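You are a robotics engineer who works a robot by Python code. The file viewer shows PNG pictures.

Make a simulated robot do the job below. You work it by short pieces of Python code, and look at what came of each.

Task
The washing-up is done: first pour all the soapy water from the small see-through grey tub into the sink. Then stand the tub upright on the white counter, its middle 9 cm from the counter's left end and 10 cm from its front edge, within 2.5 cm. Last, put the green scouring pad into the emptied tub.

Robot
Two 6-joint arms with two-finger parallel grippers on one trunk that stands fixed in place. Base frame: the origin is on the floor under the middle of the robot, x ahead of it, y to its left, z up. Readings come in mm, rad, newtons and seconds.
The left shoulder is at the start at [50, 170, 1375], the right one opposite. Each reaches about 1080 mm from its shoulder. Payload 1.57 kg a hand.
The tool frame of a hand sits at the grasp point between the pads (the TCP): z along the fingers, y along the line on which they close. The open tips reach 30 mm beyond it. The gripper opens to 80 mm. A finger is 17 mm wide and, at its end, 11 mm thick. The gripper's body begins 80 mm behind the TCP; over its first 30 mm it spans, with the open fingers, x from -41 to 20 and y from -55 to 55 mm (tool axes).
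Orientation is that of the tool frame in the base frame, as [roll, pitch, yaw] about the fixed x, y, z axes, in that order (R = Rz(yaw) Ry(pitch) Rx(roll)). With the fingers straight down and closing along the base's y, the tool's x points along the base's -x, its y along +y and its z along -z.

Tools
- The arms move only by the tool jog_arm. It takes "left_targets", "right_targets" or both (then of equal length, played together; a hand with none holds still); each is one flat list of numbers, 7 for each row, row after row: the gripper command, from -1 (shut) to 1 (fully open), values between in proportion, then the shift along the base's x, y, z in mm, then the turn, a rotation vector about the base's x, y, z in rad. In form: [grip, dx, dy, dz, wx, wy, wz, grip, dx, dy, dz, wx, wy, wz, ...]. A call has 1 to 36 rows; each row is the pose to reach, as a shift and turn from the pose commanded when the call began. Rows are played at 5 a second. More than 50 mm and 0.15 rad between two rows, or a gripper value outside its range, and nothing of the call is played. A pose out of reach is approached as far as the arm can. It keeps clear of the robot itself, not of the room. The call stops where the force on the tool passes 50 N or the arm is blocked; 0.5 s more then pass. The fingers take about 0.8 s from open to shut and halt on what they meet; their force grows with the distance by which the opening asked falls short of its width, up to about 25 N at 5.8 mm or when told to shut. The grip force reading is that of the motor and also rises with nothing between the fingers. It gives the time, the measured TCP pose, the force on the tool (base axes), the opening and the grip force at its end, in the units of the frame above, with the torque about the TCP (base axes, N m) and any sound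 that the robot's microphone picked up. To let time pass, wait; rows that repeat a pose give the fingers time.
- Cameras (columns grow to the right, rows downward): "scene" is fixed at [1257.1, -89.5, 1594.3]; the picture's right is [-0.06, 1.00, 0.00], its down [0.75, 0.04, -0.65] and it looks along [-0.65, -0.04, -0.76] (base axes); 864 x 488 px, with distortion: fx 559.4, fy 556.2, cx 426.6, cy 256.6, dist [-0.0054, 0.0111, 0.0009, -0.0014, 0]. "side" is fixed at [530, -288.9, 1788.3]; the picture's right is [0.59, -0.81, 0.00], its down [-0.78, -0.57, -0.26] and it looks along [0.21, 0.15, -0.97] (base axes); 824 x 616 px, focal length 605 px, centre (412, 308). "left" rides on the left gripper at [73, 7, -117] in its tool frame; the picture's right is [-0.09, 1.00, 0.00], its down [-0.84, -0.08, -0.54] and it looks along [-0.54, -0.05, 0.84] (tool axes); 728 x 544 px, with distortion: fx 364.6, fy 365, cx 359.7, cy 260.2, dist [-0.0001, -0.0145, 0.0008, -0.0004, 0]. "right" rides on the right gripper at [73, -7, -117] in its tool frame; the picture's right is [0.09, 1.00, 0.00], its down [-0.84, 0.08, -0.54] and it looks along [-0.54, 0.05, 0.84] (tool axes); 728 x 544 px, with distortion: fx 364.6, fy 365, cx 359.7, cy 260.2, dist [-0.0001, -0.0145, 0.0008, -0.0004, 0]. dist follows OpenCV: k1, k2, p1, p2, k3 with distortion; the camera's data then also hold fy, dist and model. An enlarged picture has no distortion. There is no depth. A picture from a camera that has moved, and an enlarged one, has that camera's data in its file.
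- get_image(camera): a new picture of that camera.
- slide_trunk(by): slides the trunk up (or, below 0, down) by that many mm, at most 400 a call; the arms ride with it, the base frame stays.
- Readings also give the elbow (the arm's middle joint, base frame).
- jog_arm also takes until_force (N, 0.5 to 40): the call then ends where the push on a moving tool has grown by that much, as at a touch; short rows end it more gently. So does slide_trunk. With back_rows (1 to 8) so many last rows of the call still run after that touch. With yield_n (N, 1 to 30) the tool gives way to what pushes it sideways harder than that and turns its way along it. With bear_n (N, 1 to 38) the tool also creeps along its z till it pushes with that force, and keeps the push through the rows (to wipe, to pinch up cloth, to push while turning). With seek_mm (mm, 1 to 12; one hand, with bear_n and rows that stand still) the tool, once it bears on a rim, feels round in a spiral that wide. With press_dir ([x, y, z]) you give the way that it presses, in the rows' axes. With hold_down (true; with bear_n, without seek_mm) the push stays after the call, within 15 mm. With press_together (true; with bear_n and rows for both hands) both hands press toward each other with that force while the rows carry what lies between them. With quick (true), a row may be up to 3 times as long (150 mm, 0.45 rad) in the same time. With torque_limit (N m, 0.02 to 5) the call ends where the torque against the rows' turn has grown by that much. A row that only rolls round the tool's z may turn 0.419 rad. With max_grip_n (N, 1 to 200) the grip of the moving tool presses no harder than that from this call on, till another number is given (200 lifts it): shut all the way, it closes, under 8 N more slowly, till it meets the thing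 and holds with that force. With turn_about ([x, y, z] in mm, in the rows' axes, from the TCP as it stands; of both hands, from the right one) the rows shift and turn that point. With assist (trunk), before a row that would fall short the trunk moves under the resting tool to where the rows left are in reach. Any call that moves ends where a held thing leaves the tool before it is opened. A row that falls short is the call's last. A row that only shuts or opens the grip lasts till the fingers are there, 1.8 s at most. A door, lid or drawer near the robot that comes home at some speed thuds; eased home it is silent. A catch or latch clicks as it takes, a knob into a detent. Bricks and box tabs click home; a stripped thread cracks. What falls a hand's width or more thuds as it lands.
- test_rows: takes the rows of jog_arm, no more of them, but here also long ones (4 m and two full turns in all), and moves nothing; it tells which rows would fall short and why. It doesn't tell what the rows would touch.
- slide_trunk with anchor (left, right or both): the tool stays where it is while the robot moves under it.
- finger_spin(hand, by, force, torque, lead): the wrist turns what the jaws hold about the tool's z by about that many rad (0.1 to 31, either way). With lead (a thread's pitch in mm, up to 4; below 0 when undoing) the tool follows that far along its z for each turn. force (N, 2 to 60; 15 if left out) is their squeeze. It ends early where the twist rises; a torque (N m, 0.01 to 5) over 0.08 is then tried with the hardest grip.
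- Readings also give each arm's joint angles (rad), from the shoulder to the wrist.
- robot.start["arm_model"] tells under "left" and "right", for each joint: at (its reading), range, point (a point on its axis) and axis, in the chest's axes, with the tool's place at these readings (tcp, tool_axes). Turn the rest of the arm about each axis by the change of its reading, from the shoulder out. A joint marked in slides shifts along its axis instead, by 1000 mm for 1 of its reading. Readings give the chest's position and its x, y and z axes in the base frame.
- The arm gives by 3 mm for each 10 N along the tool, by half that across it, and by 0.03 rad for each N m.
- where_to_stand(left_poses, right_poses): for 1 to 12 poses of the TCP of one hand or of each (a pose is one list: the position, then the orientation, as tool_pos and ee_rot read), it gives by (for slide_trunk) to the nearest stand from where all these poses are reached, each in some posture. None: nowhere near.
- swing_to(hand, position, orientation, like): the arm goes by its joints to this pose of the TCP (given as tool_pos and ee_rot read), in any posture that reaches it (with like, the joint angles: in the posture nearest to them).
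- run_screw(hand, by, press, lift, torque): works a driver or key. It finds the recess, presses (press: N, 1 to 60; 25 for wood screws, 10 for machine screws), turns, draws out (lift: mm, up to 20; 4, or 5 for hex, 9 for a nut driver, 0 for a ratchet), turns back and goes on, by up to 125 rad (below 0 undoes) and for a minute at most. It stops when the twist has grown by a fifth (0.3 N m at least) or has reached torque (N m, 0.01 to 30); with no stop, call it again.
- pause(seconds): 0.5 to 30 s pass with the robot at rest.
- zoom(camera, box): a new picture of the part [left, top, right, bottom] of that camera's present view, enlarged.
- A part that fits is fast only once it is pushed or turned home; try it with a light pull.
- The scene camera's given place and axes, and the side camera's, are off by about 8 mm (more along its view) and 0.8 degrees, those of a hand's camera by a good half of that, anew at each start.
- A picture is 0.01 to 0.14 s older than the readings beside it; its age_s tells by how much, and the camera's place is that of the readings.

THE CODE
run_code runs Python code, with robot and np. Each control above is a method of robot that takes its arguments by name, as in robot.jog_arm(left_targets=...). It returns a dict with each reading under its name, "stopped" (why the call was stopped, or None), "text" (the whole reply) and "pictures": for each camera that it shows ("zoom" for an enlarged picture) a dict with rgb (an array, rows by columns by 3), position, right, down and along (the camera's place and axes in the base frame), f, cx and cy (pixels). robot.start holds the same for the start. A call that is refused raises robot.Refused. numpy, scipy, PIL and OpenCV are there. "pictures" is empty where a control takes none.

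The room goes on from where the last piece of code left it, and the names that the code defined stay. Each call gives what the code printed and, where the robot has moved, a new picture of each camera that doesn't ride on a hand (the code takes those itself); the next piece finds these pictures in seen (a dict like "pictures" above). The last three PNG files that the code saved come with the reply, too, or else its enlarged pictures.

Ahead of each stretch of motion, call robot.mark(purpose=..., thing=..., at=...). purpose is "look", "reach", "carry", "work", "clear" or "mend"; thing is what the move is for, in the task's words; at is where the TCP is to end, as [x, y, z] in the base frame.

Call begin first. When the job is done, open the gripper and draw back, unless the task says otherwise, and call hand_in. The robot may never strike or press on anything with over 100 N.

Request:
begin()

```text
The code runs in /workdir/runs/start0.
time: 0.0
left_tool_pos: [794.1, 168.9, 1153.4]
left_ee_rot: [-3.141, -0.001, 3.141]
left_wrist_force: [-0.5, 0.3, -0.1]
left_moment: [0.0, 0.02, 0.0]
left_gripper_width: 79.7
left_finger_force: 0.2
left_joint angles: [0.0, 0.0, 0.147, 0.195, 0.0, -1.571, 0.0]
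left_elbow: [693.0, 172.1, 1375.0]
right_tool_pos: [605.5, -482.3, 1152.8]
right_ee_rot: [3.141, -0.001, 3.141]
right_wrist_force: [0.4, -1.4, 0.0]
right_moment: [0.01, -0.01, -0.02]
right_gripper_width: 80.1
right_finger_force: 0.1
right_joint angles: [0.513, 0.0, 0.115, 0.12, 0.0, -1.571, -0.513]
right_elbow: [517.0, -430.7, 1377.0]
trunk travel left (down, up): [-880.0, 90.0]
chest position: [2.2, -1.2, 1374.4]
chest axes: [[1.0, 0.0, -0.0015], [0.0, 1.0, 0.0005], [0.0015, -0.0005, 1.0]]
at 0 s; pictures: scene, side
```

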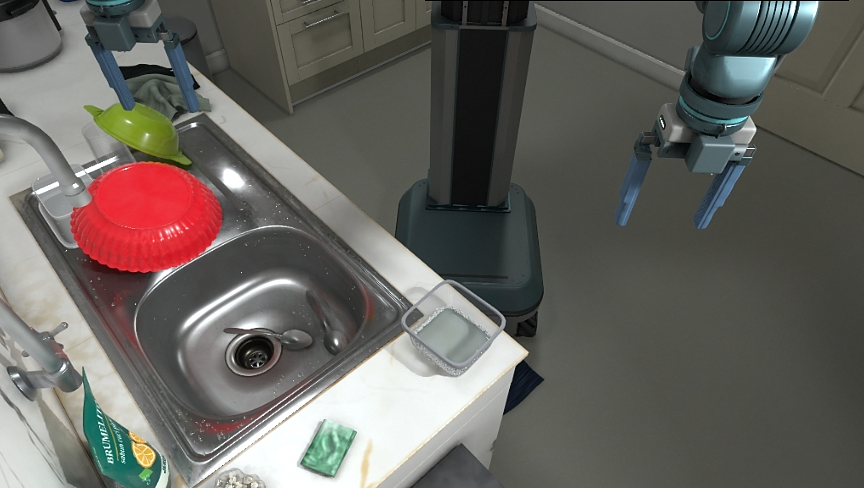

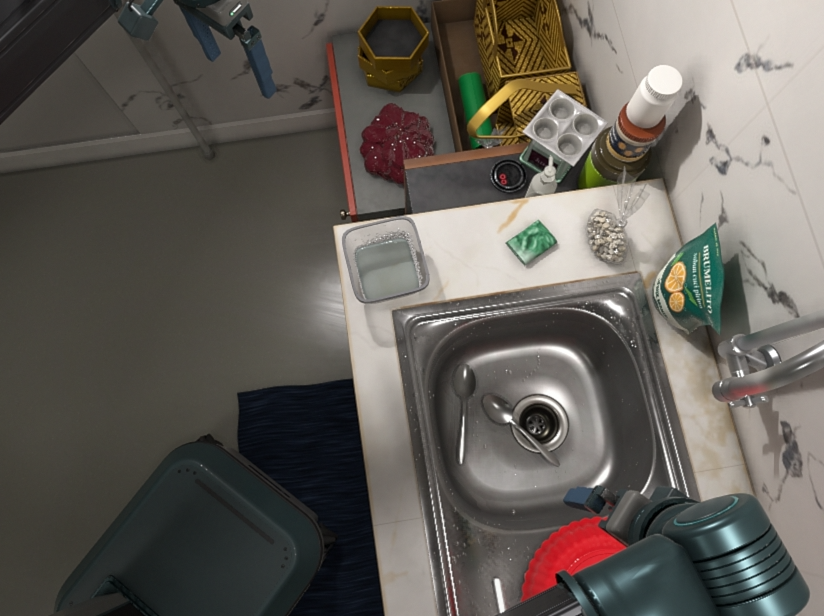

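```python
import json, numpy as np
from PIL import Image
def show(d,ind=0):
    for k,v in d.items():
        if isinstance(v,dict):
            print(' '*ind+k); show(v,ind+2)
        elif isinstance(v,np.ndarray) and v.size>50: print(' '*ind+k,v.shape)
        else: print(' '*ind+k,v)
show(robot.start)
z1=robot.zoom(camera='scene',box=[380,250,560,400])
z2=robot.zoom(camera='side',box=[315,190,455,330])
show(z1)
```

```text
stopped None
text time: 0.0
left_tool_pos: [794.1, 168.9, 1153.4]
left_ee_rot: [-3.141, -0.001, 3.141]
left_wrist_force: [-0.5, 0.3, -0.1]
left_moment: [0.0, 0.02, 0.0]
left_gripper_width: 79.7
left_finger_force: 0.2
left_joint angles: [0.0, 0.0, 0.147, 0.195, 0.0, -1.571, 0.0]
left_elbow: [693.0, 172.1, 1375.0]
right_tool_pos: [605.5, -482.3, 1152.8]
right_ee_rot: [3.141, -0.001, 3.141]
right_wrist_force: [0.4, -1.4, 0.0]
right_moment: [0.01, -0.01, -0.02]
right_gripper_width: 80.1
right_finger_force: 0.1
right_joint angles: [0.513, 0.0, 0.115, 0.12, 0.0, -1.571, -0.513]
right_elbow: [517.0, -430.7, 1377.0]
trunk travel left (down, up): [-880.0, 90.0]
chest position: [2.2, -1.2, 1374.4]
chest axes: [[1.0, 0.0, -0.0015], [0.0, 1.0, 0.0005], [0.0015, -0.0005, 1.0]]
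time 0.0
left_tool_pos [794.1, 168.9, 1153.4]
left_ee_rot [-3.141, -0.001, 3.141]
left_wrist_force [-0.5, 0.3, -0.1]
left_moment [0.0, 0.02, 0.0]
left_gripper_width 79.7
left_finger_force 0.2
left_joint angles [0.0, 0.0, 0.147, 0.195, 0.0, -1.571, 0.0]
left_elbow [693.0, 172.1, 1375.0]
right_tool_pos [605.5, -482.3, 1152.8]
right_ee_rot [3.141, -0.001, 3.141]
right_wrist_force [0.4, -1.4, 0.0]
right_moment [0.01, -0.01, -0.02]
right_gripper_width 80.1
right_finger_force 0.1
right_joint angles [0.513, 0.0, 0.115, 0.12, 0.0, -1.571, -0.513]
right_elbow [517.0, -430.7, 1377.0]
trunk travel left (down, up) [-880.0, 90.0]
chest position [2.2, -1.2, 1374.4]
chest axes [[1.0, 0.0, -0.0015], [0.0, 1.0, 0.0005], [0.0015, -0.0005, 1.0]]
pictures
  scene
    position [1257.1  -89.5 1594.3]
    right [-0.0559  0.9984  0.    ]
    down [ 0.7548  0.0423 -0.6546]
    along [-0.6535 -0.0366 -0.756 ]
    f 559.4
    cx 426.6
    cy 256.6
    fy 556.2
    dist [-0.0054  0.0111  0.0009 -0.0014  0.    ]
    model radial
    age_s 0.036
    rgb (488, 864, 3)
  right
    position [ 533.1 -490.9 1270. ]
    right [-9.330e-02  9.956e-01  4.000e-04]
    down [0.8373 0.0781 0.5411]
    along [ 0.5388  0.0508 -0.8409]
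    f 364.6
    cx 359.7
    cy 260.2
    fy 365.0
    dist [-0.0001 -0.0145  0.0008 -0.0004  0.    ]
    model radial
    age_s 0.02
    rgb (544, 728, 3)
  left
    position [ 720.6  177.7 1270.5]
    right [0.0925 0.9958 0.0021]
    down [ 0.8373 -0.079   0.5411]
    along [ 0.539  -0.0483 -0.8409]
    f 364.6
    cx 359.7
    cy 260.2
    fy 365.0
    dist [-0.0001 -0.0145  0.0008 -0.0004  0.    ]
    model radial
    age_s 0.045
    rgb (544, 728, 3)
  side
    position [ 530.  -288.9 1788.3]
    right [ 0.5879 -0.8089  0.    ]
    down [-0.7821 -0.5684 -0.2554]
    along [ 0.2066  0.1502 -0.9668]
    f 605.0
    cx 412.0
    cy 308.0
    age_s 0.043
    rgb (616, 824, 3)
arm_model
  left
    at [0.0, 0.0, 0.14626, 0.19565, 0.0, -1.57027, 0.0]
    range [[-1.8675, 1.8675], [0.0, 0.0], [0.0, 0.24435], [0.0, 0.24435], [-2.86234, 2.86234], [-2.00713, 2.00713], [-3.00197, 3.00197]]
    point [[48.1, 170.6, -109.3], [47.9, 170.6, 0.7], [474.2, 170.6, 1.4], [689.8, 170.6, 1.7], [689.8, 170.6, 1.7], [789.8, 170.6, 1.8], [789.9, 170.6, -63.2]]
    axis [[-0.0015, 0.0005, 1.0], [0.0, 0.0, 0.0], [1.0, 0.0, 0.0015], [1.0, 0.0, 0.0015], [-1.0, 0.0, -0.0015], [0.0, -1.0, 0.0004], [-0.002, 0.0004, 1.0]]
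    slides [False, False, True, True, False, False, False]
    tcp [790.2, 170.6, -218.2]
    tool_axes [[-1.0, 0.0, -0.002], [0.0, 1.0, -0.0004], [0.002, -0.0004, -1.0]]
  right
    at [0.51365, 0.00017, 0.11572, 0.12078, 0.00017, -1.57045, -0.51365]
    range [[-1.8675, 1.8675], [0.0, 0.0], [0.0, 0.24435], [0.0, 0.24435], [-2.86234, 2.86234], [-2.00713, 2.00713], [-3.00197, 3.00197]]
    point [[48.1, -169.4, -109.1], [47.9, -169.4, 0.9], [392.5, -363.8, 1.5], [515.2, -433.0, 1.7], [515.2, -433.0, 1.7], [602.3, -482.1, 1.9], [602.4, -482.1, -63.1]]
    axis [[0.0015, -0.0005, -1.0], [0.0, 0.0, 0.0], [0.871, -0.4914, 0.0016], [0.871, -0.4914, 0.0016], [0.871, -0.4914, 0.0016], [-0.4914, -0.871, -0.0005], [0.002, -0.0005, -1.0]]
    slides [False, False, True, True, False, False, False]
    tcp [602.7, -482.2, -218.1]
    tool_axes [[-1.0, -0.0001, -0.002], [-0.0001, 1.0, -0.0005], [0.002, -0.0005, -1.0]]
stopped None
text 3.22 times; it has an f, cx and cy of its own
3.22 times; it has an f, cx and cy of its own 
pictures
  zoom
    position [1257.1  -89.5 1594.3]
    right [-0.0559  0.9984  0.    ]
    down [ 0.7548  0.0423 -0.6546]
    along [-0.6535 -0.0366 -0.756 ]
    f 1803.4
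    cx 291.7
    cy 21.3
    age_s 0.036
    rgb (486, 864, 3)
at 0 s; pictures: 002_zoom.png, 003_zoom.png
```

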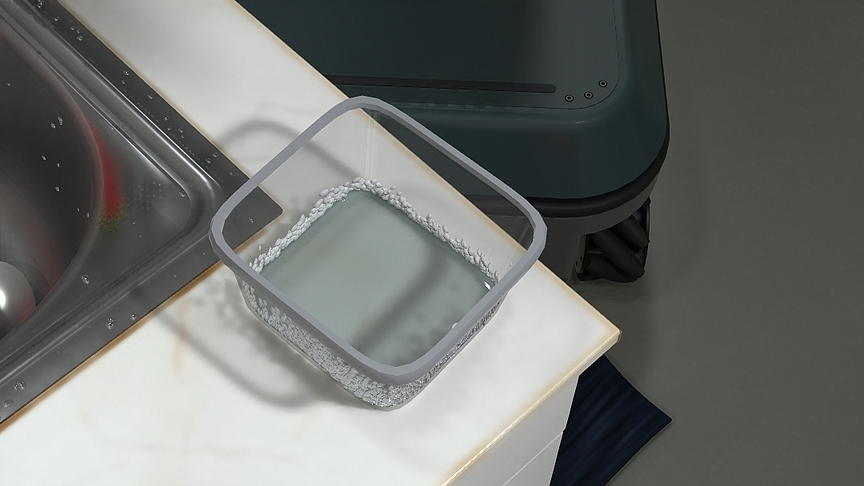

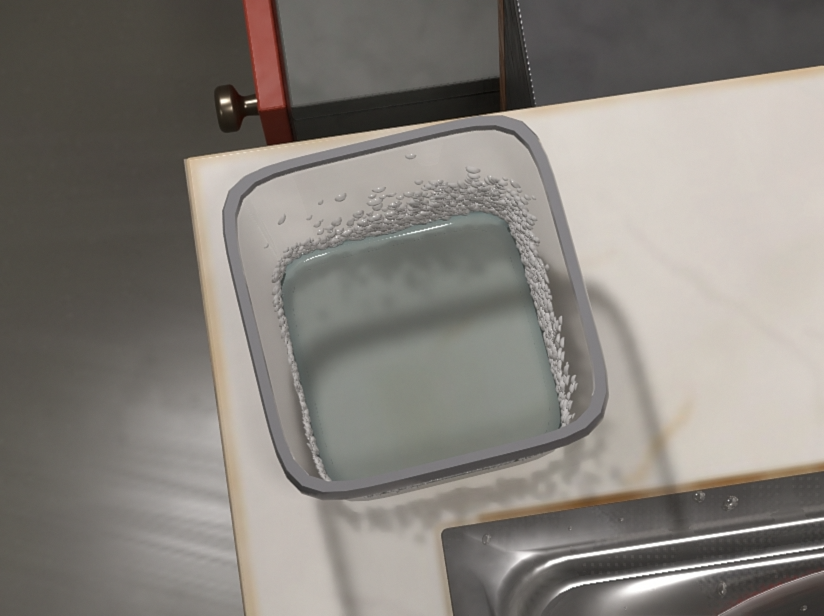

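```python
P0=robot.start['pictures']
Image.fromarray(P0['left']['rgb']).save('l0.png')
Image.fromarray(P0['right']['rgb']).save('r0.png')
ZT_scene=z1['pictures']['zoom']; ZT_side=z2['pictures']['zoom']
print({k:v for k,v in ZT_side.items() if k!='rgb'})
```

```text
{'position': array([ 530. , -288.9, 1788.3]), 'right': array([ 0.5879, -0.8089,  0.    ]), 'down': array([-0.7821, -0.5684, -0.2554]), 'along': array([ 0.2066,  0.1502, -0.9668]), 'f': 2662.2, 'cx': 530.8, 'cy': 519.2, 'age_s': 0.043}
at 0 s; pictures: l0.png, r0.png
```

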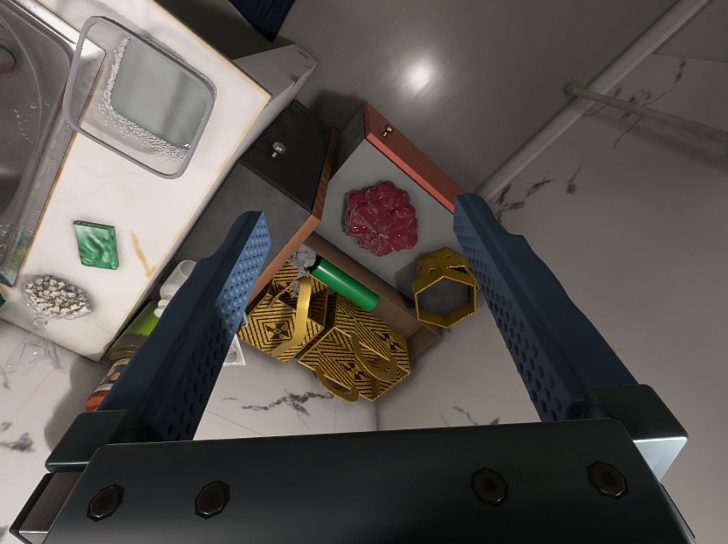

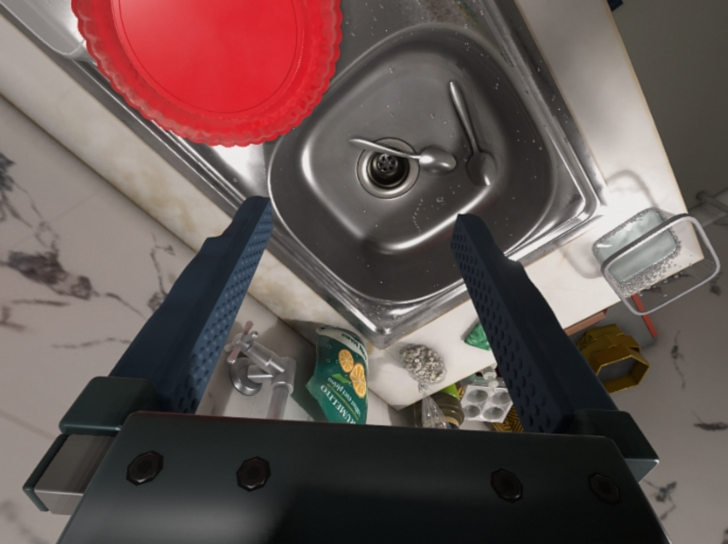

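```python
import cv2
def ray(c,uv):
    u,v=uv; f=c['f']; fy=c.get('fy',f)
    if c.get('dist') is not None:
        K=np.array([[f,0,c['cx']],[0,fy,c['cy']],[0,0,1.]])
        x,y=cv2.undistortPoints(np.array([[[u,v]]],float),K,np.array(c['dist'],float))[0,0]
    else: x,y=(u-c['cx'])/f,(v-c['cy'])/fy
    d=np.array(c['along'])+x*np.array(c['right'])+y*np.array(c['down'])
    return np.array(c['position'],float),d/np.linalg.norm(d)
def proj(c,p):
    q=np.array(p,float)-c['position']; X=np.array([q@c['right'],q@c['down'],q@c['along']])
    f=c['f']; fy=c.get('fy',f)
    if c.get('dist') is not None:
        K=np.array([[f,0,c['cx']],[0,fy,c['cy']],[0,0,1.]])
        return cv2.projectPoints(X[None],np.zeros(3),np.zeros(3),K,np.array(c['dist'],float))[0][0,0]
    return np.array([c['cx']+f*X[0]/X[2],c['cy']+fy*X[1]/X[2]])
def tri(obs):
    A=np.zeros((3,3));b=np.zeros(3);rs=[ray(c,uv) for c,uv in obs]
    for o,d in rs:
        M=np.eye(3)-np.outer(d,d);A+=M;b+=M@o
    p=np.linalg.solve(A,b)
    return p.round(1),[round(float(np.linalg.norm(np.cross(p-o,d))),1) for o,d in rs]
def onz(c,uv,z):
    o,d=ray(c,uv); return (o+d*(z-o[2])/d[2]).round(1)
zl=robot.zoom(camera='left',box=[40,0,290,190]); ZT_l=zl['pictures']['zoom']
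zr=robot.zoom(camera='right',box=[570,170,728,330]); ZT_r=zr['pictures']['zoom']
zs=robot.zoom(camera='side',box=[330,160,730,460]); ZS_side=zs['pictures']['zoom']
```

```text
at 0 s; pictures: 004_zoom.png, 005_zoom.png, 006_zoom.png
```

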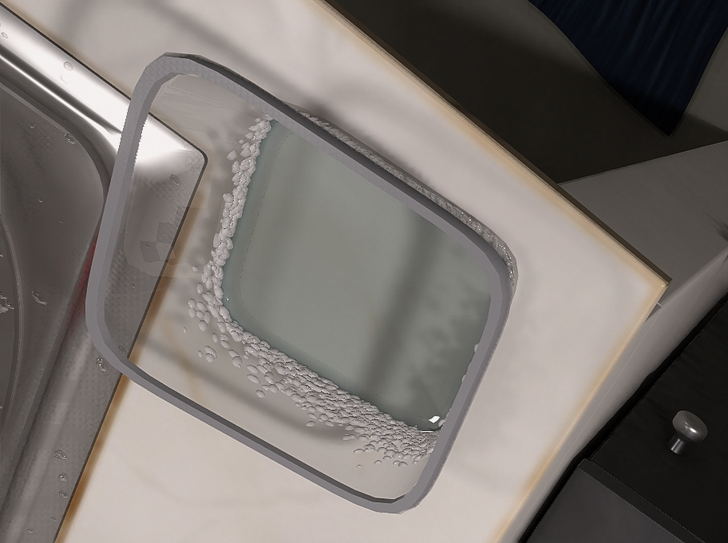

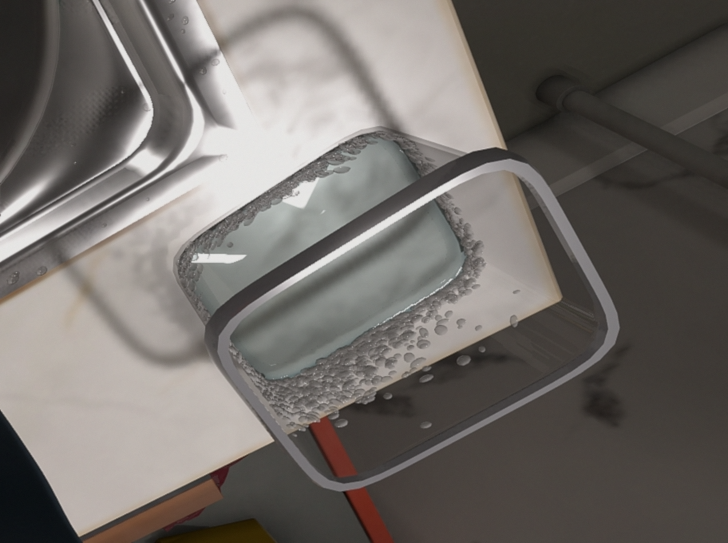

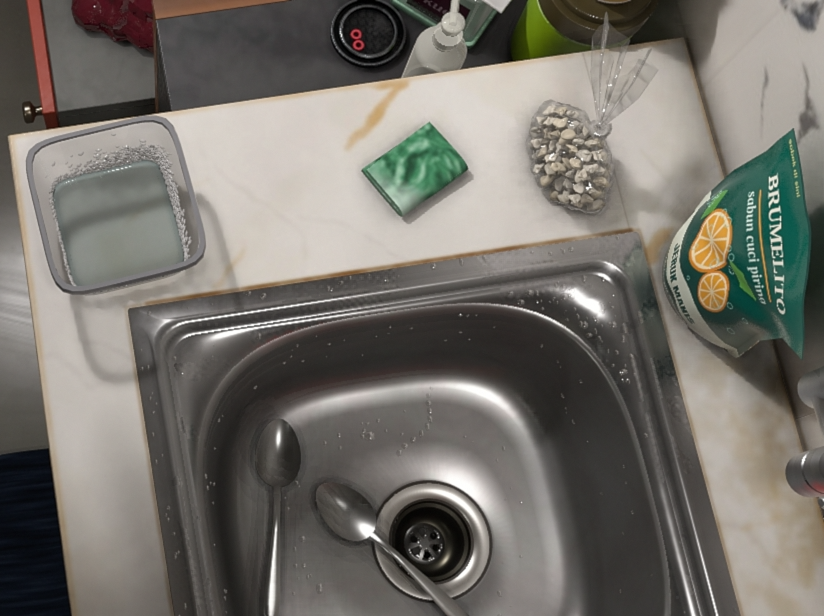

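```python
print('counter corner',tri([(ZT_scene,(622,331)),(ZT_side,(184,158)),(ZT_l,(669,283)),(ZT_r,(563,300))]))
print(' hands only',tri([(ZT_l,(669,283)),(ZT_r,(563,300))]))
print(' fixed only',tri([(ZT_scene,(622,331)),(ZT_side,(184,158))]))
print('sink corner',tri([(ZT_scene,(284,211)),(ZT_side,(442,529)),(ZT_l,(208,154))]))
print('drain',tri([(P0['scene'],(254,354)),(P0['side'],(541,423)),(P0['right'],(388,167))]))
print('pad',tri([(P0['scene'],(328,447)),(P0['side'],(531,242)),(P0['left'],(97,246))]))
a=robot.zoom(camera='scene',box=[270,400,390,488])['pictures']['zoom']; ZP_scene=a
a=robot.zoom(camera='side',box=[480,200,580,280])['pictures']['zoom']; ZP_side=a
a=robot.zoom(camera='left',box=[40,195,160,295])['pictures']['zoom']; ZP_l=a
```

```text
counter corner (array([777.2,  60.1, 806.5]), [11.2, 1.9, 9.6, 0.3])
 hands only (array([780.6,  68. , 800.2]), [0.1, 0.1])
 fixed only (array([776.8,  52.9, 816.4]), [4.9, 4.9])
sink corner (array([ 714.3, -114.2,  805. ]), [11.3, 4.0, 8.4])
drain (array([ 727.8, -432.4,  686.1]), [9.1, 2.4, 8.0])
pad (array([ 953.3, -237.6,  811.3]), [10.3, 4.0, 7.0])
at 0 s; pictures: 007_zoom.png, 008_zoom.png, 009_zoom.png
```

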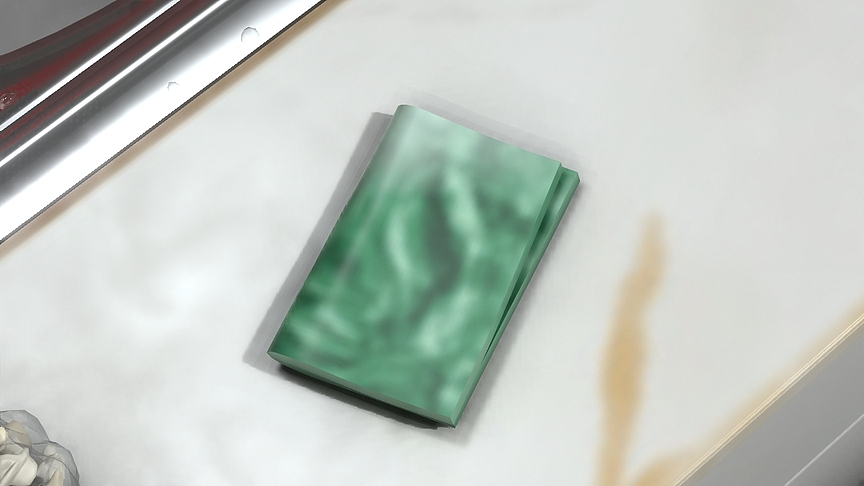

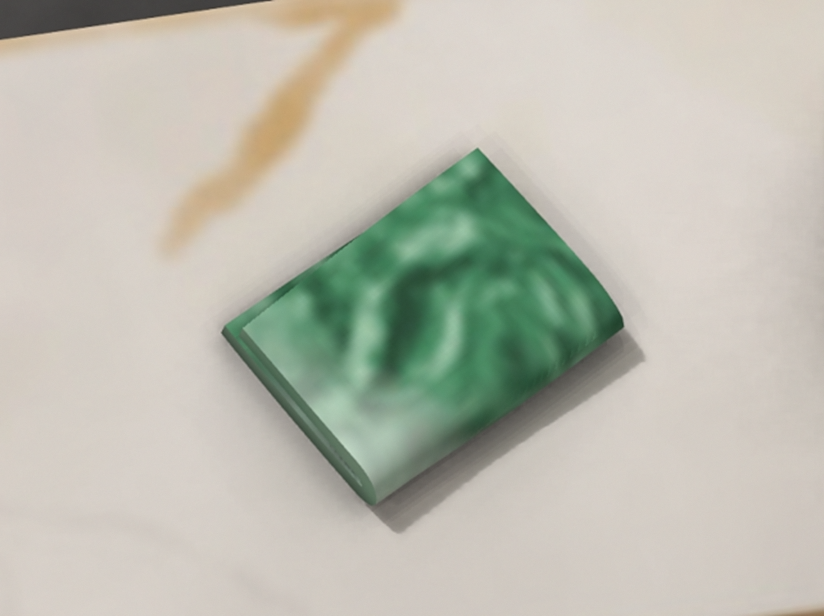

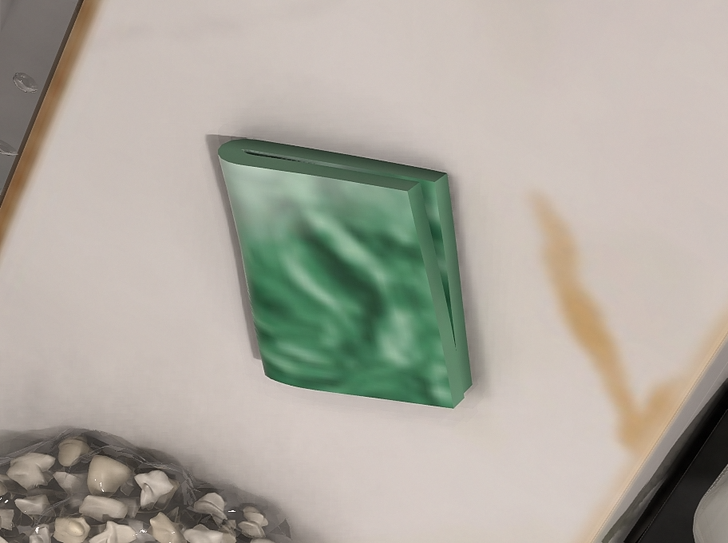

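```python
ZF_sc_l=robot.zoom(camera='scene',box=[590,140,770,245])['pictures']['zoom']
ZF_sc_r=robot.zoom(camera='scene',box=[60,30,240,135])['pictures']['zoom']
ZF_si_l=robot.zoom(camera='side',box=[170,0,310,105])['pictures']['zoom']
```

```text
at 0 s; pictures: 010_zoom.png, 011_zoom.png, 012_zoom.png
```

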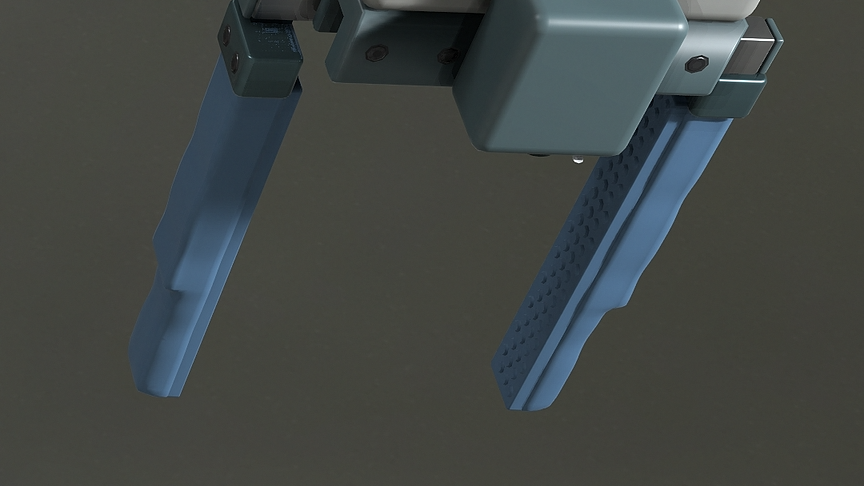

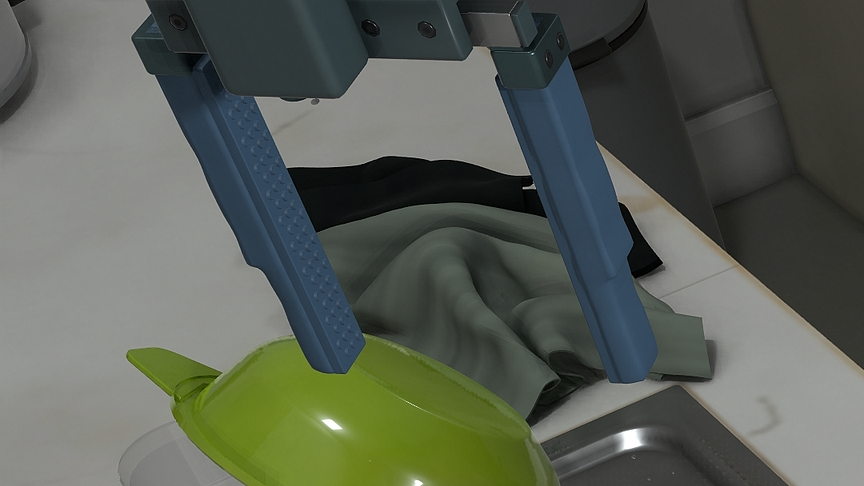

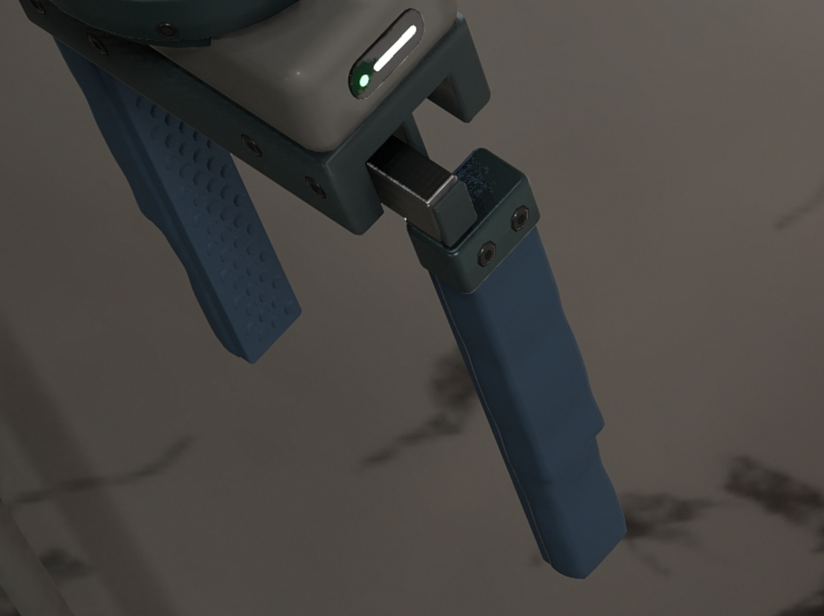

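```python
ZD_sc=robot.zoom(camera='scene',box=[205,300,355,385])['pictures']['zoom']
ZD_si=robot.zoom(camera='side',box=[440,350,590,470])['pictures']['zoom']
ZD_r=robot.zoom(camera='right',box=[340,70,510,200])['pictures']['zoom']
```

```text
at 0 s; pictures: 013_zoom.png, 014_zoom.png, 015_zoom.png
```

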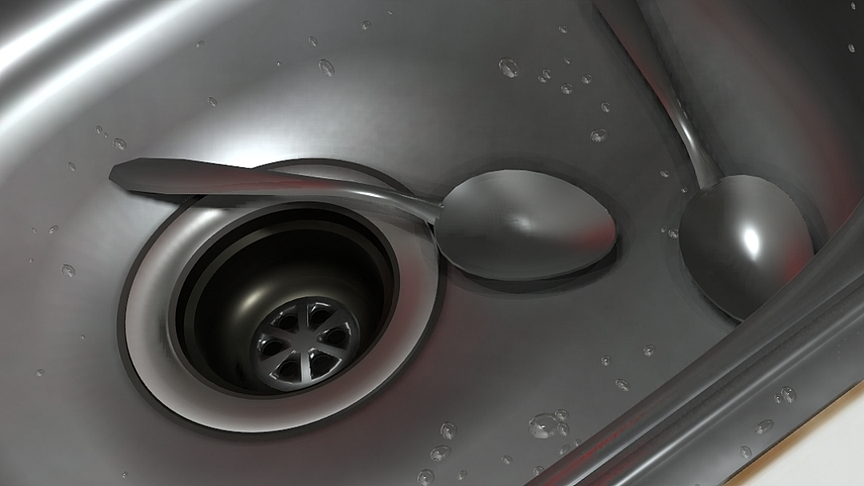

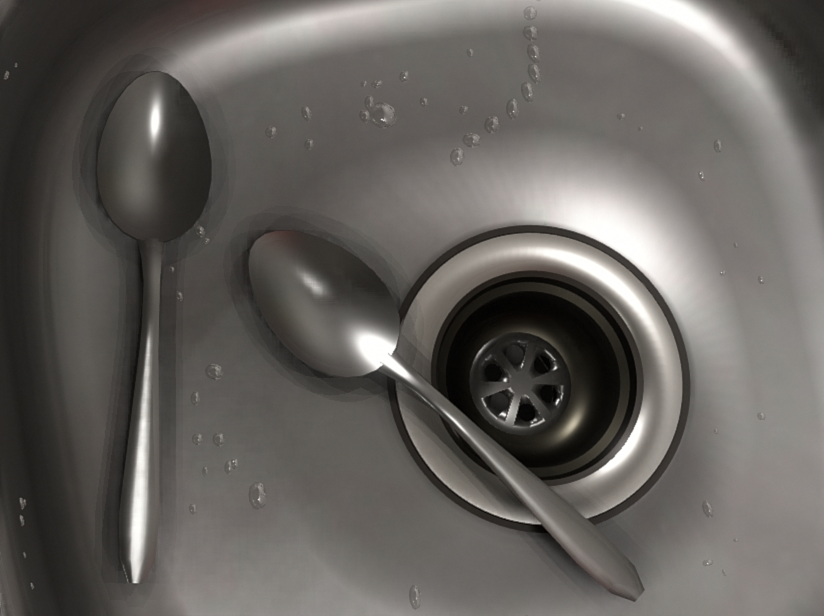

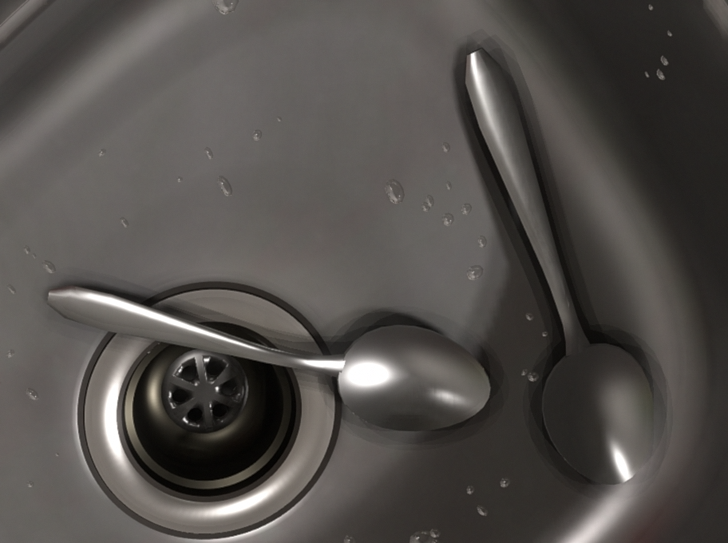

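```python
from scipy.optimize import least_squares
from scipy.spatial.transform import Rotation as Rot
def corr(c,x):
    R=Rot.from_rotvec(x[3:]).as_matrix(); d=dict(c)
    d['position']=np.array(c['position'],float)+x[:3]
    for k in('right','down','along'): d[k]=R@np.array(c[k],float)
    return d
SC,SI,LE,RI=0,1,2,3
free={
'cc':[(SC,ZT_scene,(622,331)),(SI,ZT_side,(184,158)),(LE,ZT_l,(669,283)),(RI,ZT_r,(563,300))],
'sk':[(SC,ZT_scene,(284,211)),(SI,ZT_side,(442,529)),(LE,ZT_l,(208,154))],
'pA':[(SC,ZP_scene,(561,162)),(SI,ZP_side,(243,328)),(LE,ZP_l,(409,191))],
'pB':[(SC,ZP_scene,(456,420)),(SI,ZP_side,(478,149)),(LE,ZP_l,(453,408))],
'drain':[(SC,ZD_sc,(304,342)),(SI,ZD_si,(521,382)),(RI,ZD_r,(204,391))],
'sp1':[(SC,ZD_sc,(109,174)),(SI,ZD_si,(639,596)),(RI,ZD_r,(48,297))],
'sp2':[(SI,ZD_si,(132,582)),(RI,ZD_r,(475,50))],
'd1':[(SC,ZD_sc,(508,68)),(SI,ZD_si,(258,495)),(RI,ZD_r,(394,192))],
'd2':[(SC,ZD_sc,(326,68)),(SI,ZD_si,(416,596)),(RI,ZD_r,(225,186))],
'd3':[(SC,ZD_sc,(598,135)),(SI,ZD_si,(214,371)),(RI,ZD_r,(474,272))],
'cb':[(SI,ZS_side,(684,37)),(LE,P0['left'],(97,361))],
}
known=[(SC,ZF_sc_l,(509,408),(802.6,208.8,1123.4)),(SC,ZF_sc_l,(491,366),(785.6,208.8,1123.4)),(SC,ZF_sc_l,(180,396),(802.6,129,1123.4)),
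(SC,ZF_sc_r,(346,373),(614,-522.3,1122.8)),(SC,ZF_sc_r,(365,343),(597,-522.3,1122.8)),(SC,ZF_sc_r,(611,382),(614,-442.3,1122.8)),
(SI,ZF_si_l,(252,363),(785.6,208.8,1123.4)),(SI,ZF_si_l,(301,312),(802.6,208.8,1123.4))]
names=list(free)
X0=np.concatenate([np.zeros(24)]+[tri([(c,uv) for _,c,uv in free[n]])[0] for n in names])
def perp(c,uv,p):
    o,d=ray(c,uv); return np.cross(p-o,d)
def res(X):
    r=[]
    for i,n in enumerate(names):
        p=X[24+3*i:27+3*i]
        for k,c,uv in free[n]: r+=list(perp(corr(c,X[6*k:6*k+6]),uv,p)/(0.5 if n!='cb' else 2))
    for k,c,uv,p in known: r+=list(perp(corr(c,X[6*k:6*k+6]),uv,np.array(p))/1.5)
    for k in range(4):
        s=1 if k<2 else .55
        r+=list(X[6*k:6*k+3]/(6*s))+list(X[6*k+3:6*k+6]/(0.01*s))
    return np.array(r)
sol=least_squares(res,X0,x_scale='jac'); X=sol.x
np.set_printoptions(suppress=True,precision=3,linewidth=150)
CX=X[:24].reshape(4,6); print(CX, sol.cost)
for i,n in enumerate(names): print(n,X[24+3*i:27+3*i].round(1),[round(float(np.linalg.norm(perp(corr(c,CX[k]),uv,X[24+3*i:27+3*i]))),1) for k,c,uv in free[n]])
for k,c,uv,p in known: print(perp(corr(c,CX[k]),uv,np.array(p)).round(1))
```

```text
[[-1.581  3.126 -2.385  0.009 -0.013 -0.012]
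 [ 2.63   0.264 -5.461  0.003  0.     0.   ]
 [ 2.397 -3.341 -5.089  0.001  0.002  0.004]
 [ 0.064  0.042 -1.106 -0.002  0.    -0.004]] 12.400462129017157
cc [782.3  66.2 798.2] [0.2, 0.2, 0.1, 0.1]
sk [ 719.2 -107.4  799.6] [0.1, 0.4, 0.5]
pA [ 930.9 -199.4  810.2] [0.4, 0.1, 0.4]
pB [ 997.9 -217.9  809.9] [0.6, 0.4, 0.4]
drain [ 730.9 -425.8  640.7] [0.2, 0.3, 0.3]
sp1 [ 688.8 -494.4  674.3] [0.3, 0.4, 0.3]
sp2 [ 589.3 -350.1  676.1] [0.1, 0.1]
d1 [ 639.2 -368.8  674. ] [0.0, 0.1, 0.0]
d2 [ 642.8 -431.8  674.6] [0.3, 0.3, 0.1]
d3 [ 665.2 -332.6  674.1] [0.1, 0.2, 0.1]
cb [1197.3 -353.   800. ] [0.9, 0.9]
[ 0.6  0.6 -0.3]
[ 0.2 -1.  -0.8]
[-0.9  0.5  1.1]
[-0.5  0.5  0.2]
[-0.5 -0.3  1. ]
[ 0.3  0.5 -0.7]
[ 0.7 -0.3  0. ]
[0.6 0.4 0.6]
at 0 s; pictures: none, as the robot has not moved
```

```python
sc=lambda c:corr(c,CX[0]); si=lambda c:corr(c,CX[1]); le=lambda c:corr(c,CX[2]); ri=lambda c:corr(c,CX[3])
ZC=799.0
cc=np.array([782.3,66.2,ZC])
for nm,p in [('front sc',onz(sc(P0['scene']),(190,64),ZC)),('front scz',onz(sc(ZT_scene),(235,0),ZC)),('front side',onz(si(P0['side']),(385,615),ZC)),('front sidez',onz(si(ZS_side),(69,615),ZC)),('left end',onz(si(ZS_side),(684,37),ZC)),('left end',onz(si(ZT_side),(824,66),ZC))]:
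    d=p-cc; print(nm,p,np.degrees(np.arctan2(d[1],d[0])).round(2))
# tub rim outer-top edge points
rim={'sc':(sc(ZT_scene),[(351,97),(364,96),(378,98),(450,148),(521,196),(535,208),(546,227),(280,157),(229,199),(215,217),(210,231)]),
'si':(si(ZT_side),[(223,213),(228,193),(244,176),(265,167),(365,141),(466,117),(497,115),(521,121),(537,137),(548,163),(577,270),(604,373),(607,395),(248,330),(274,447)]),
'le':(le(ZT_l),[(85,322),(89,290),(108,190),(132,93),(145,68),(94,345),(120,372),(240,440),(349,500),(388,514),(416,507),(432,486)]),
'ri':(ri(ZT_r),[(553,188),(585,245),(613,305),(619,327),(614,345),(592,367),(480,425),(367,484),(336,490),(311,482),(294,462),(260,417)])}
def rr(p,cx,cy,a,b,r,th):
    c,s=np.cos(th),np.sin(th); x=abs((p[0]-cx)*c+(p[1]-cy)*s)-(a-r); y=abs(-(p[0]-cx)*s+(p[1]-cy)*c)-(b-r)
    return np.hypot(max(x,0),max(y,0))+min(max(x,y),0)-r
def rres(v):
    return [rr(onz(c,uv,v[6]) if False else (lambda o,d:o+d*(v[6]-o[2])/d[2])(*ray(c,uv)),*v[:6]) for c,l in rim.values() for uv in l]
s=least_squares(rres,[780,-30,60,60,18,-0.7,890]); print(s.x,np.degrees(s.x[5]),np.round(s.fun,1))
TUB=s.x.copy()
```

```text
front sc [ -39.5 -752.2  799. ] -135.12
front scz [ 573.3 -142.7  799. ] -135.01
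front side [ 338.4 -377.3  799. ] -135.03
front sidez [ 497.3 -215.5  799. ] -135.33
left end [1199.1 -352.8  799. ] -45.15
left end [ 963.7 -117.1  799. ] -45.3
[   770.423    -59.218     59.796     62.903 -12480.735     -0.706    865.069] -40.447782294509764 [-0.3 -4.7 -1.5 -0.5  1.   0.1 -4.5  0.3  1.1 -1.3 -2.1  0.4 -3.  -1.3  0.4  1.8  2.3  0.4 -4.1 -0.6  0.9  1.4  1.4  0.5  0.9  1.  -0.6  0.6  2.3
  2.2  0.4 -3.4  1.4  1.5  0.9 -2.5  1.7  3.8  1.8  2.4  1.5 -0.  -4.2  0.2 -0.2 -0.4 -4.6  1.4  2.   2. ]
at 0 s; pictures: none, as the robot has not moved
```

```python
s=least_squares(rres,[770,-59,60,60,18,-0.706,870],bounds=([700,-150,40,40,5,-1.2,820],[850,50,80,80,35,0,950]),loss='soft_l1'); print(s.x,np.degrees(s.x[5]),np.round(s.fun,1))
TUB=s.x.copy()
def rrpts(cx,cy,a,b,r,th,z,n=8):
    pts=[]
    for k,(sx,sy) in enumerate([(1,1),(-1,1),(-1,-1),(1,-1)]):
        for t in np.linspace(0,np.pi/2,n)+k*np.pi/2:
            x=sx*(a-r)+r*np.cos(t); y=sy*(b-r)+r*np.sin(t)
            pts.append([cx+x*np.cos(th)-y*np.sin(th),cy+x*np.sin(th)+y*np.cos(th),z])
    return np.array(pts)
def overlay(c,curves,name):
    im=c['rgb'].copy()
    for pts,col in curves:
        q=np.array([proj(c,p) for p in pts]); cv2.polylines(im,[(q*16).astype(np.int32)],True,col,1,cv2.LINE_AA,4)
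    Image.fromarray(im).save(name)
cv=[(rrpts(*TUB),(255,0,0)),(rrpts(TUB[0],TUB[1],TUB[2]-12,TUB[3]-12,12,TUB[5],ZC),(0,0,255))]
overlay(sc(ZT_scene),cv,'o1.png');overlay(ri(ZT_r),cv,'o2.png');overlay(le(ZT_l),cv,'o3.png')
```

```text
[770.533 -59.431  61.366  64.953  20.693  -0.695 863.873] -39.834247449054004 [ 0.3 -0.1 -0.  -1.1 -0.  -0.6 -0.2 -1.3 -0.  -0.6  0.6 -0.5 -0.  -0.3 -0.6  0.3  0.5 -0.4  0.1 -0.5 -0.3 -0.3 -0.7 -0.1 -0.5  0.1  0.3 -0.5  0.8
  0.3 -0.5  0.7  0.3  0.4  0.2  0.2  0.6  1.2  1.3  1.6  0.3 -0.1  0.9  0.9 -0.5 -0.8 -0.7 -0.   0.4  0. ]
at 0 s; pictures: o1.png, o2.png, o3.png
```

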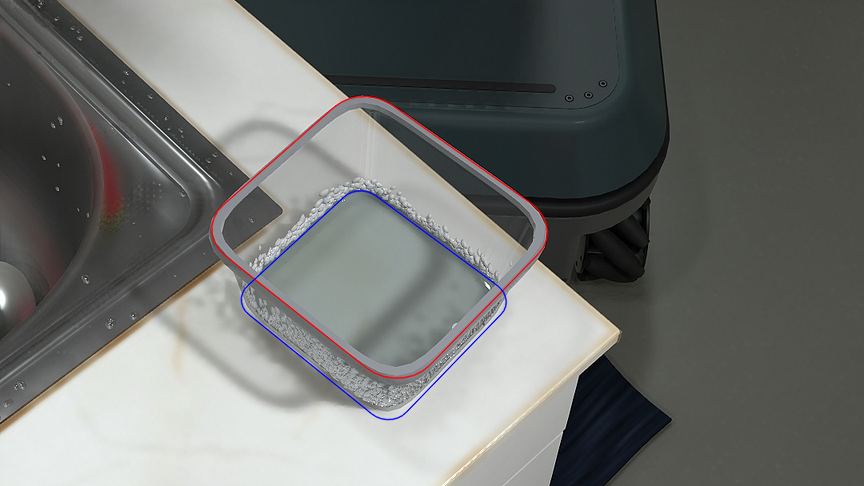

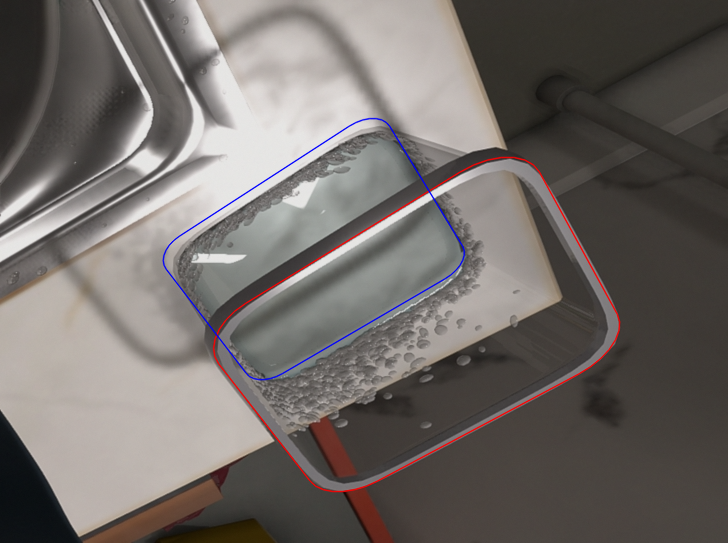

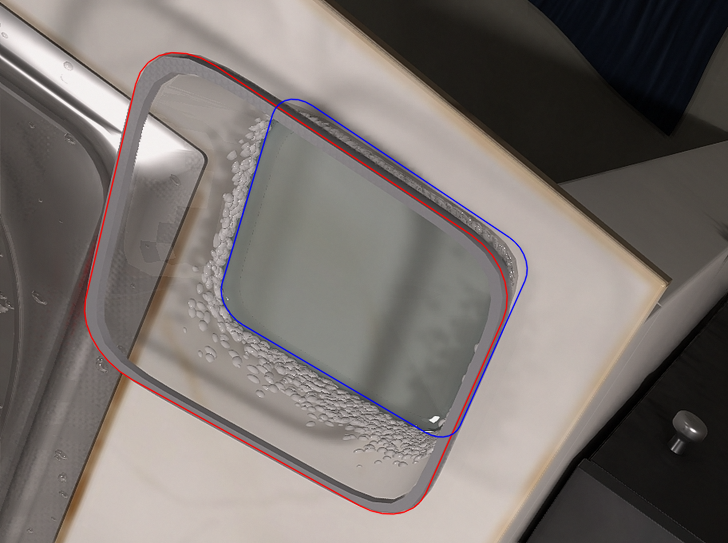

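```python
for rows in ([1,0,0,-30,0,0,0],[1,0,0,-60,0,0,0],[1,0,0,-120,0,0,0],[1,0,0,-300,0,0,0],[1,100,350,-200,0,0,0],[1,0,0,0,0.8,0,0],[1,0,0,0,0,-1.2,0]):
    r=robot.test_rows(right_targets=rows); print(rows,r['text'],'\n')
print(robot.where_to_stand(right_poses=[[770,-60,860,3.141,0,3.141]])['text'])
print([m for m in dir(robot) if not m.startswith('_')])
```

```text
[1, 0, 0, -30, 0, 0, 0] right hand would fall short: row 1 (row 1: the arm can't take that pose from this posture; short by 30.0 mm and 0.0 rad; no clear posture reaches the last pose from here; with assist the robot looks for a place from which the rows are in reach) 

[1, 0, 0, -60, 0, 0, 0] right hand would fall short: row 1 (row 1: the arm can't take that pose from this posture; short by 60.0 mm and 0.0 rad; no clear posture reaches the last pose from here; with assist the robot looks for a place from which the rows are in reach) 

[1, 0, 0, -120, 0, 0, 0] right hand would fall short: row 1 (row 1: the arm can't take that pose from this posture; short by 120.0 mm and 0.0 rad; no clear posture reaches the last pose from here; with assist the robot looks for a place from which the rows are in reach) 

[1, 0, 0, -300, 0, 0, 0] right hand would fall short: row 1 (row 1: the arm can't take that pose from this posture; short by 300.0 mm and 0.0 rad; the last pose is in reach with the trunk moved by -300.0 mm; with assist the robot looks for a place from which the rows are in reach) 

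[1, 100, 350, -200, 0, 0, 0] right hand would fall short: row 1 (row 1: the arm can't take that pose from this posture; short by 413.0 mm and 0.0 rad; the last pose is in reach with the trunk moved by -200.0 mm; with assist the robot looks for a place from which the rows are in reach) 

[1, 0, 0, 0, 0.8, 0, 0] right hand would fall short: row 1 (row 1: the arm can't take that pose from this posture; short by 2.0 mm and 0.681 rad; no clear posture reaches the last pose from here; with assist the robot looks for a place from which the rows are in reach) 

[1, 0, 0, 0, 0, -1.2, 0] right hand would fall short: row 1 (row 1: the arm can't take that pose from this posture; short by 2.0 mm and 1.065 rad; no clear posture reaches the last pose from here; with assist the robot looks for a place from which the rows are in reach) 

by: None
['Refused', 'start']
at 0 s; pictures: scene, side
```

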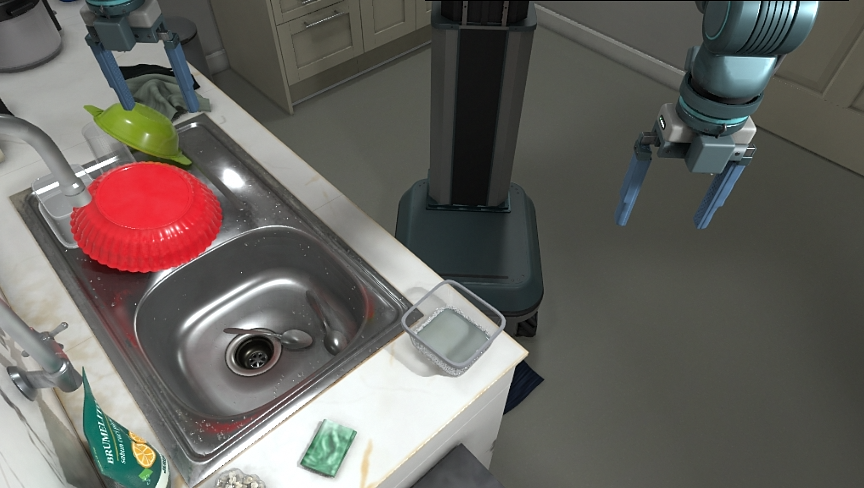

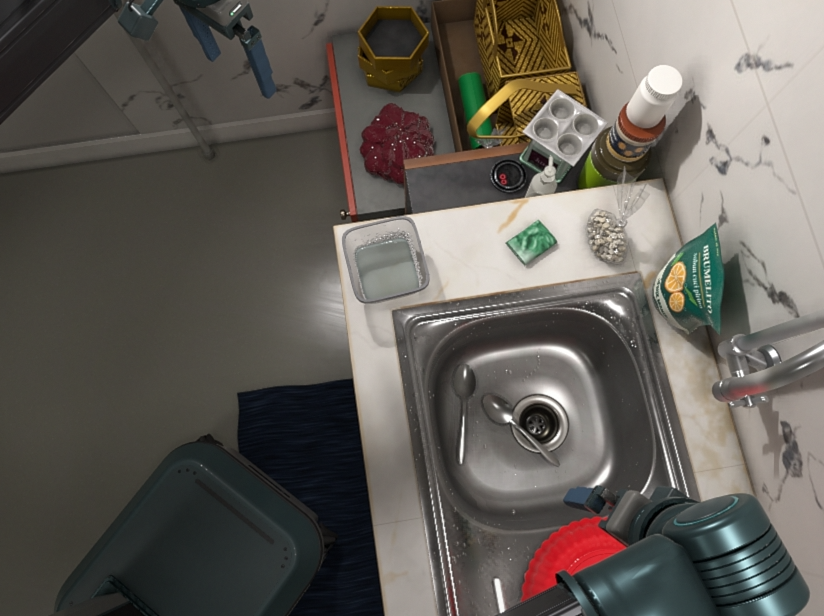

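```python
U=np.array([-1,-1,0])/2**.5; V=np.array([1,-1,0])/2**.5; Zv=np.array([0,0,1.])
uv_=lambda p:(round(float((p-cc)@U),1),round(float((p-cc)@V),1),round(float(p[2]),1))
S0,I0,L0,R0=sc(P0['scene']),si(P0['side']),le(P0['left']),ri(P0['right'])
print('basin')
for q in [(424,420),(430,375),(450,335),(500,313),(570,307),(615,330),(645,390),(656,450),(645,490),(520,532),(460,520),(432,470)]:
    p=onz(I0,q,795); print(p,uv_(p))
print('tap tip',tri([(S0,(80,198)),(I0,(722,392))]))
print('dark cab corner',tri([(I0,(404,162)),(L0,(319,221))]), tri([(S0,(461,443)),(L0,(240,160))]))
print('red cab corner',tri([(I0,(328,43)),(L0,(464,192))]))
print('pouch top',tri([(S0,(83,367)),(I0,(720,332)),(R0,(316,336))]))
print('bowl',tri([(S0,(150,196)),(R0,(207,25))]))
for q in [(184,)][:0]: pass
for nm,c,l in [('si',si(ZP_side),[(243,328),(478,149),(623,322),(377,503),(222,329)]),('sc',sc(ZP_scene),[(561,162),(456,420),(267,353),(398,106),(579,174)]),('le',le(ZP_l),[(409,191),(453,408),(266,376),(219,152),(447,173)])]:
    print(nm,[onz(c,q,z)[:2] for q,z in zip(l,[810,810,805,805,804])])
ZB_sc=robot.zoom(camera='scene',box=[395,305,505,385])['pictures']['zoom']
ZB_r=robot.zoom(camera='right',box=[585,195,728,320])['pictures']['zoom']
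ZB_si=robot.zoom(camera='side',box=[330,205,440,315])['pictures']['zoom']
```

```text
basin
[ 604.1 -257.4  795. ] (354.8, 102.8, 795.0)
[ 669.  -222.8  795. ] (284.5, 124.2, 795.0)
[ 743.3 -210.7  795. ] (223.4, 168.2, 795.0)
[ 823.8 -257.1  795. ] (199.3, 258.0, 795.0)
[ 901.9 -346.9  795. ] (207.5, 376.7, 795.0)
[ 912.4 -429.   795. ] (258.2, 442.2, 795.0)
[ 855.  -520.4  795. ] (363.4, 466.2, 795.0)
[ 782.7 -582.9  795. ] (458.7, 459.3, 795.0)
[ 719.6 -599.7  795. ] (515.2, 426.5, 795.0)
[ 553.1 -475.9  795. ] (545.4, 221.3, 795.0)
[ 513.1 -391.4  795. ] (513.9, 133.2, 795.0)
[ 548.4 -313.   795. ] (433.5, 102.7, 795.0)
tap tip (array([ 793.9, -511.5, 1127.3]), [0.8, 0.8])
dark cab corner (array([1005.8,   78.3,  681.4]), [1.2, 1.2]) (array([889.3, -36.3, 672.5]), [0.6, 0.6])
red cab corner (array([955.7, 262.5, 882.7]), [65.6, 65.6])
pouch top (array([ 918.1, -531.5,  925.5]), [16.7, 27.8, 33.8])
bowl (array([ 541.4, -619.8,  884.9]), [6.8, 6.8])
si [array([ 930.9, -199.2]), array([ 997.6, -218.2]), array([ 984. , -266.7]), array([ 916. , -245.7]), array([ 930.4, -195. ])]
sc [array([ 930.6, -199.8]), array([ 998.2, -217.4]), array([ 982.1, -268.6]), array([ 915.1, -246.1]), array([ 931.1, -195.5])]
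le [array([ 931.2, -199.1]), array([ 998.1, -218.4]), array([ 986. , -269.8]), array([ 918. , -247.2]), array([ 929.7, -191.7])]
at 0 s; pictures: 025_zoom.png, 026_zoom.png, 027_zoom.png
```

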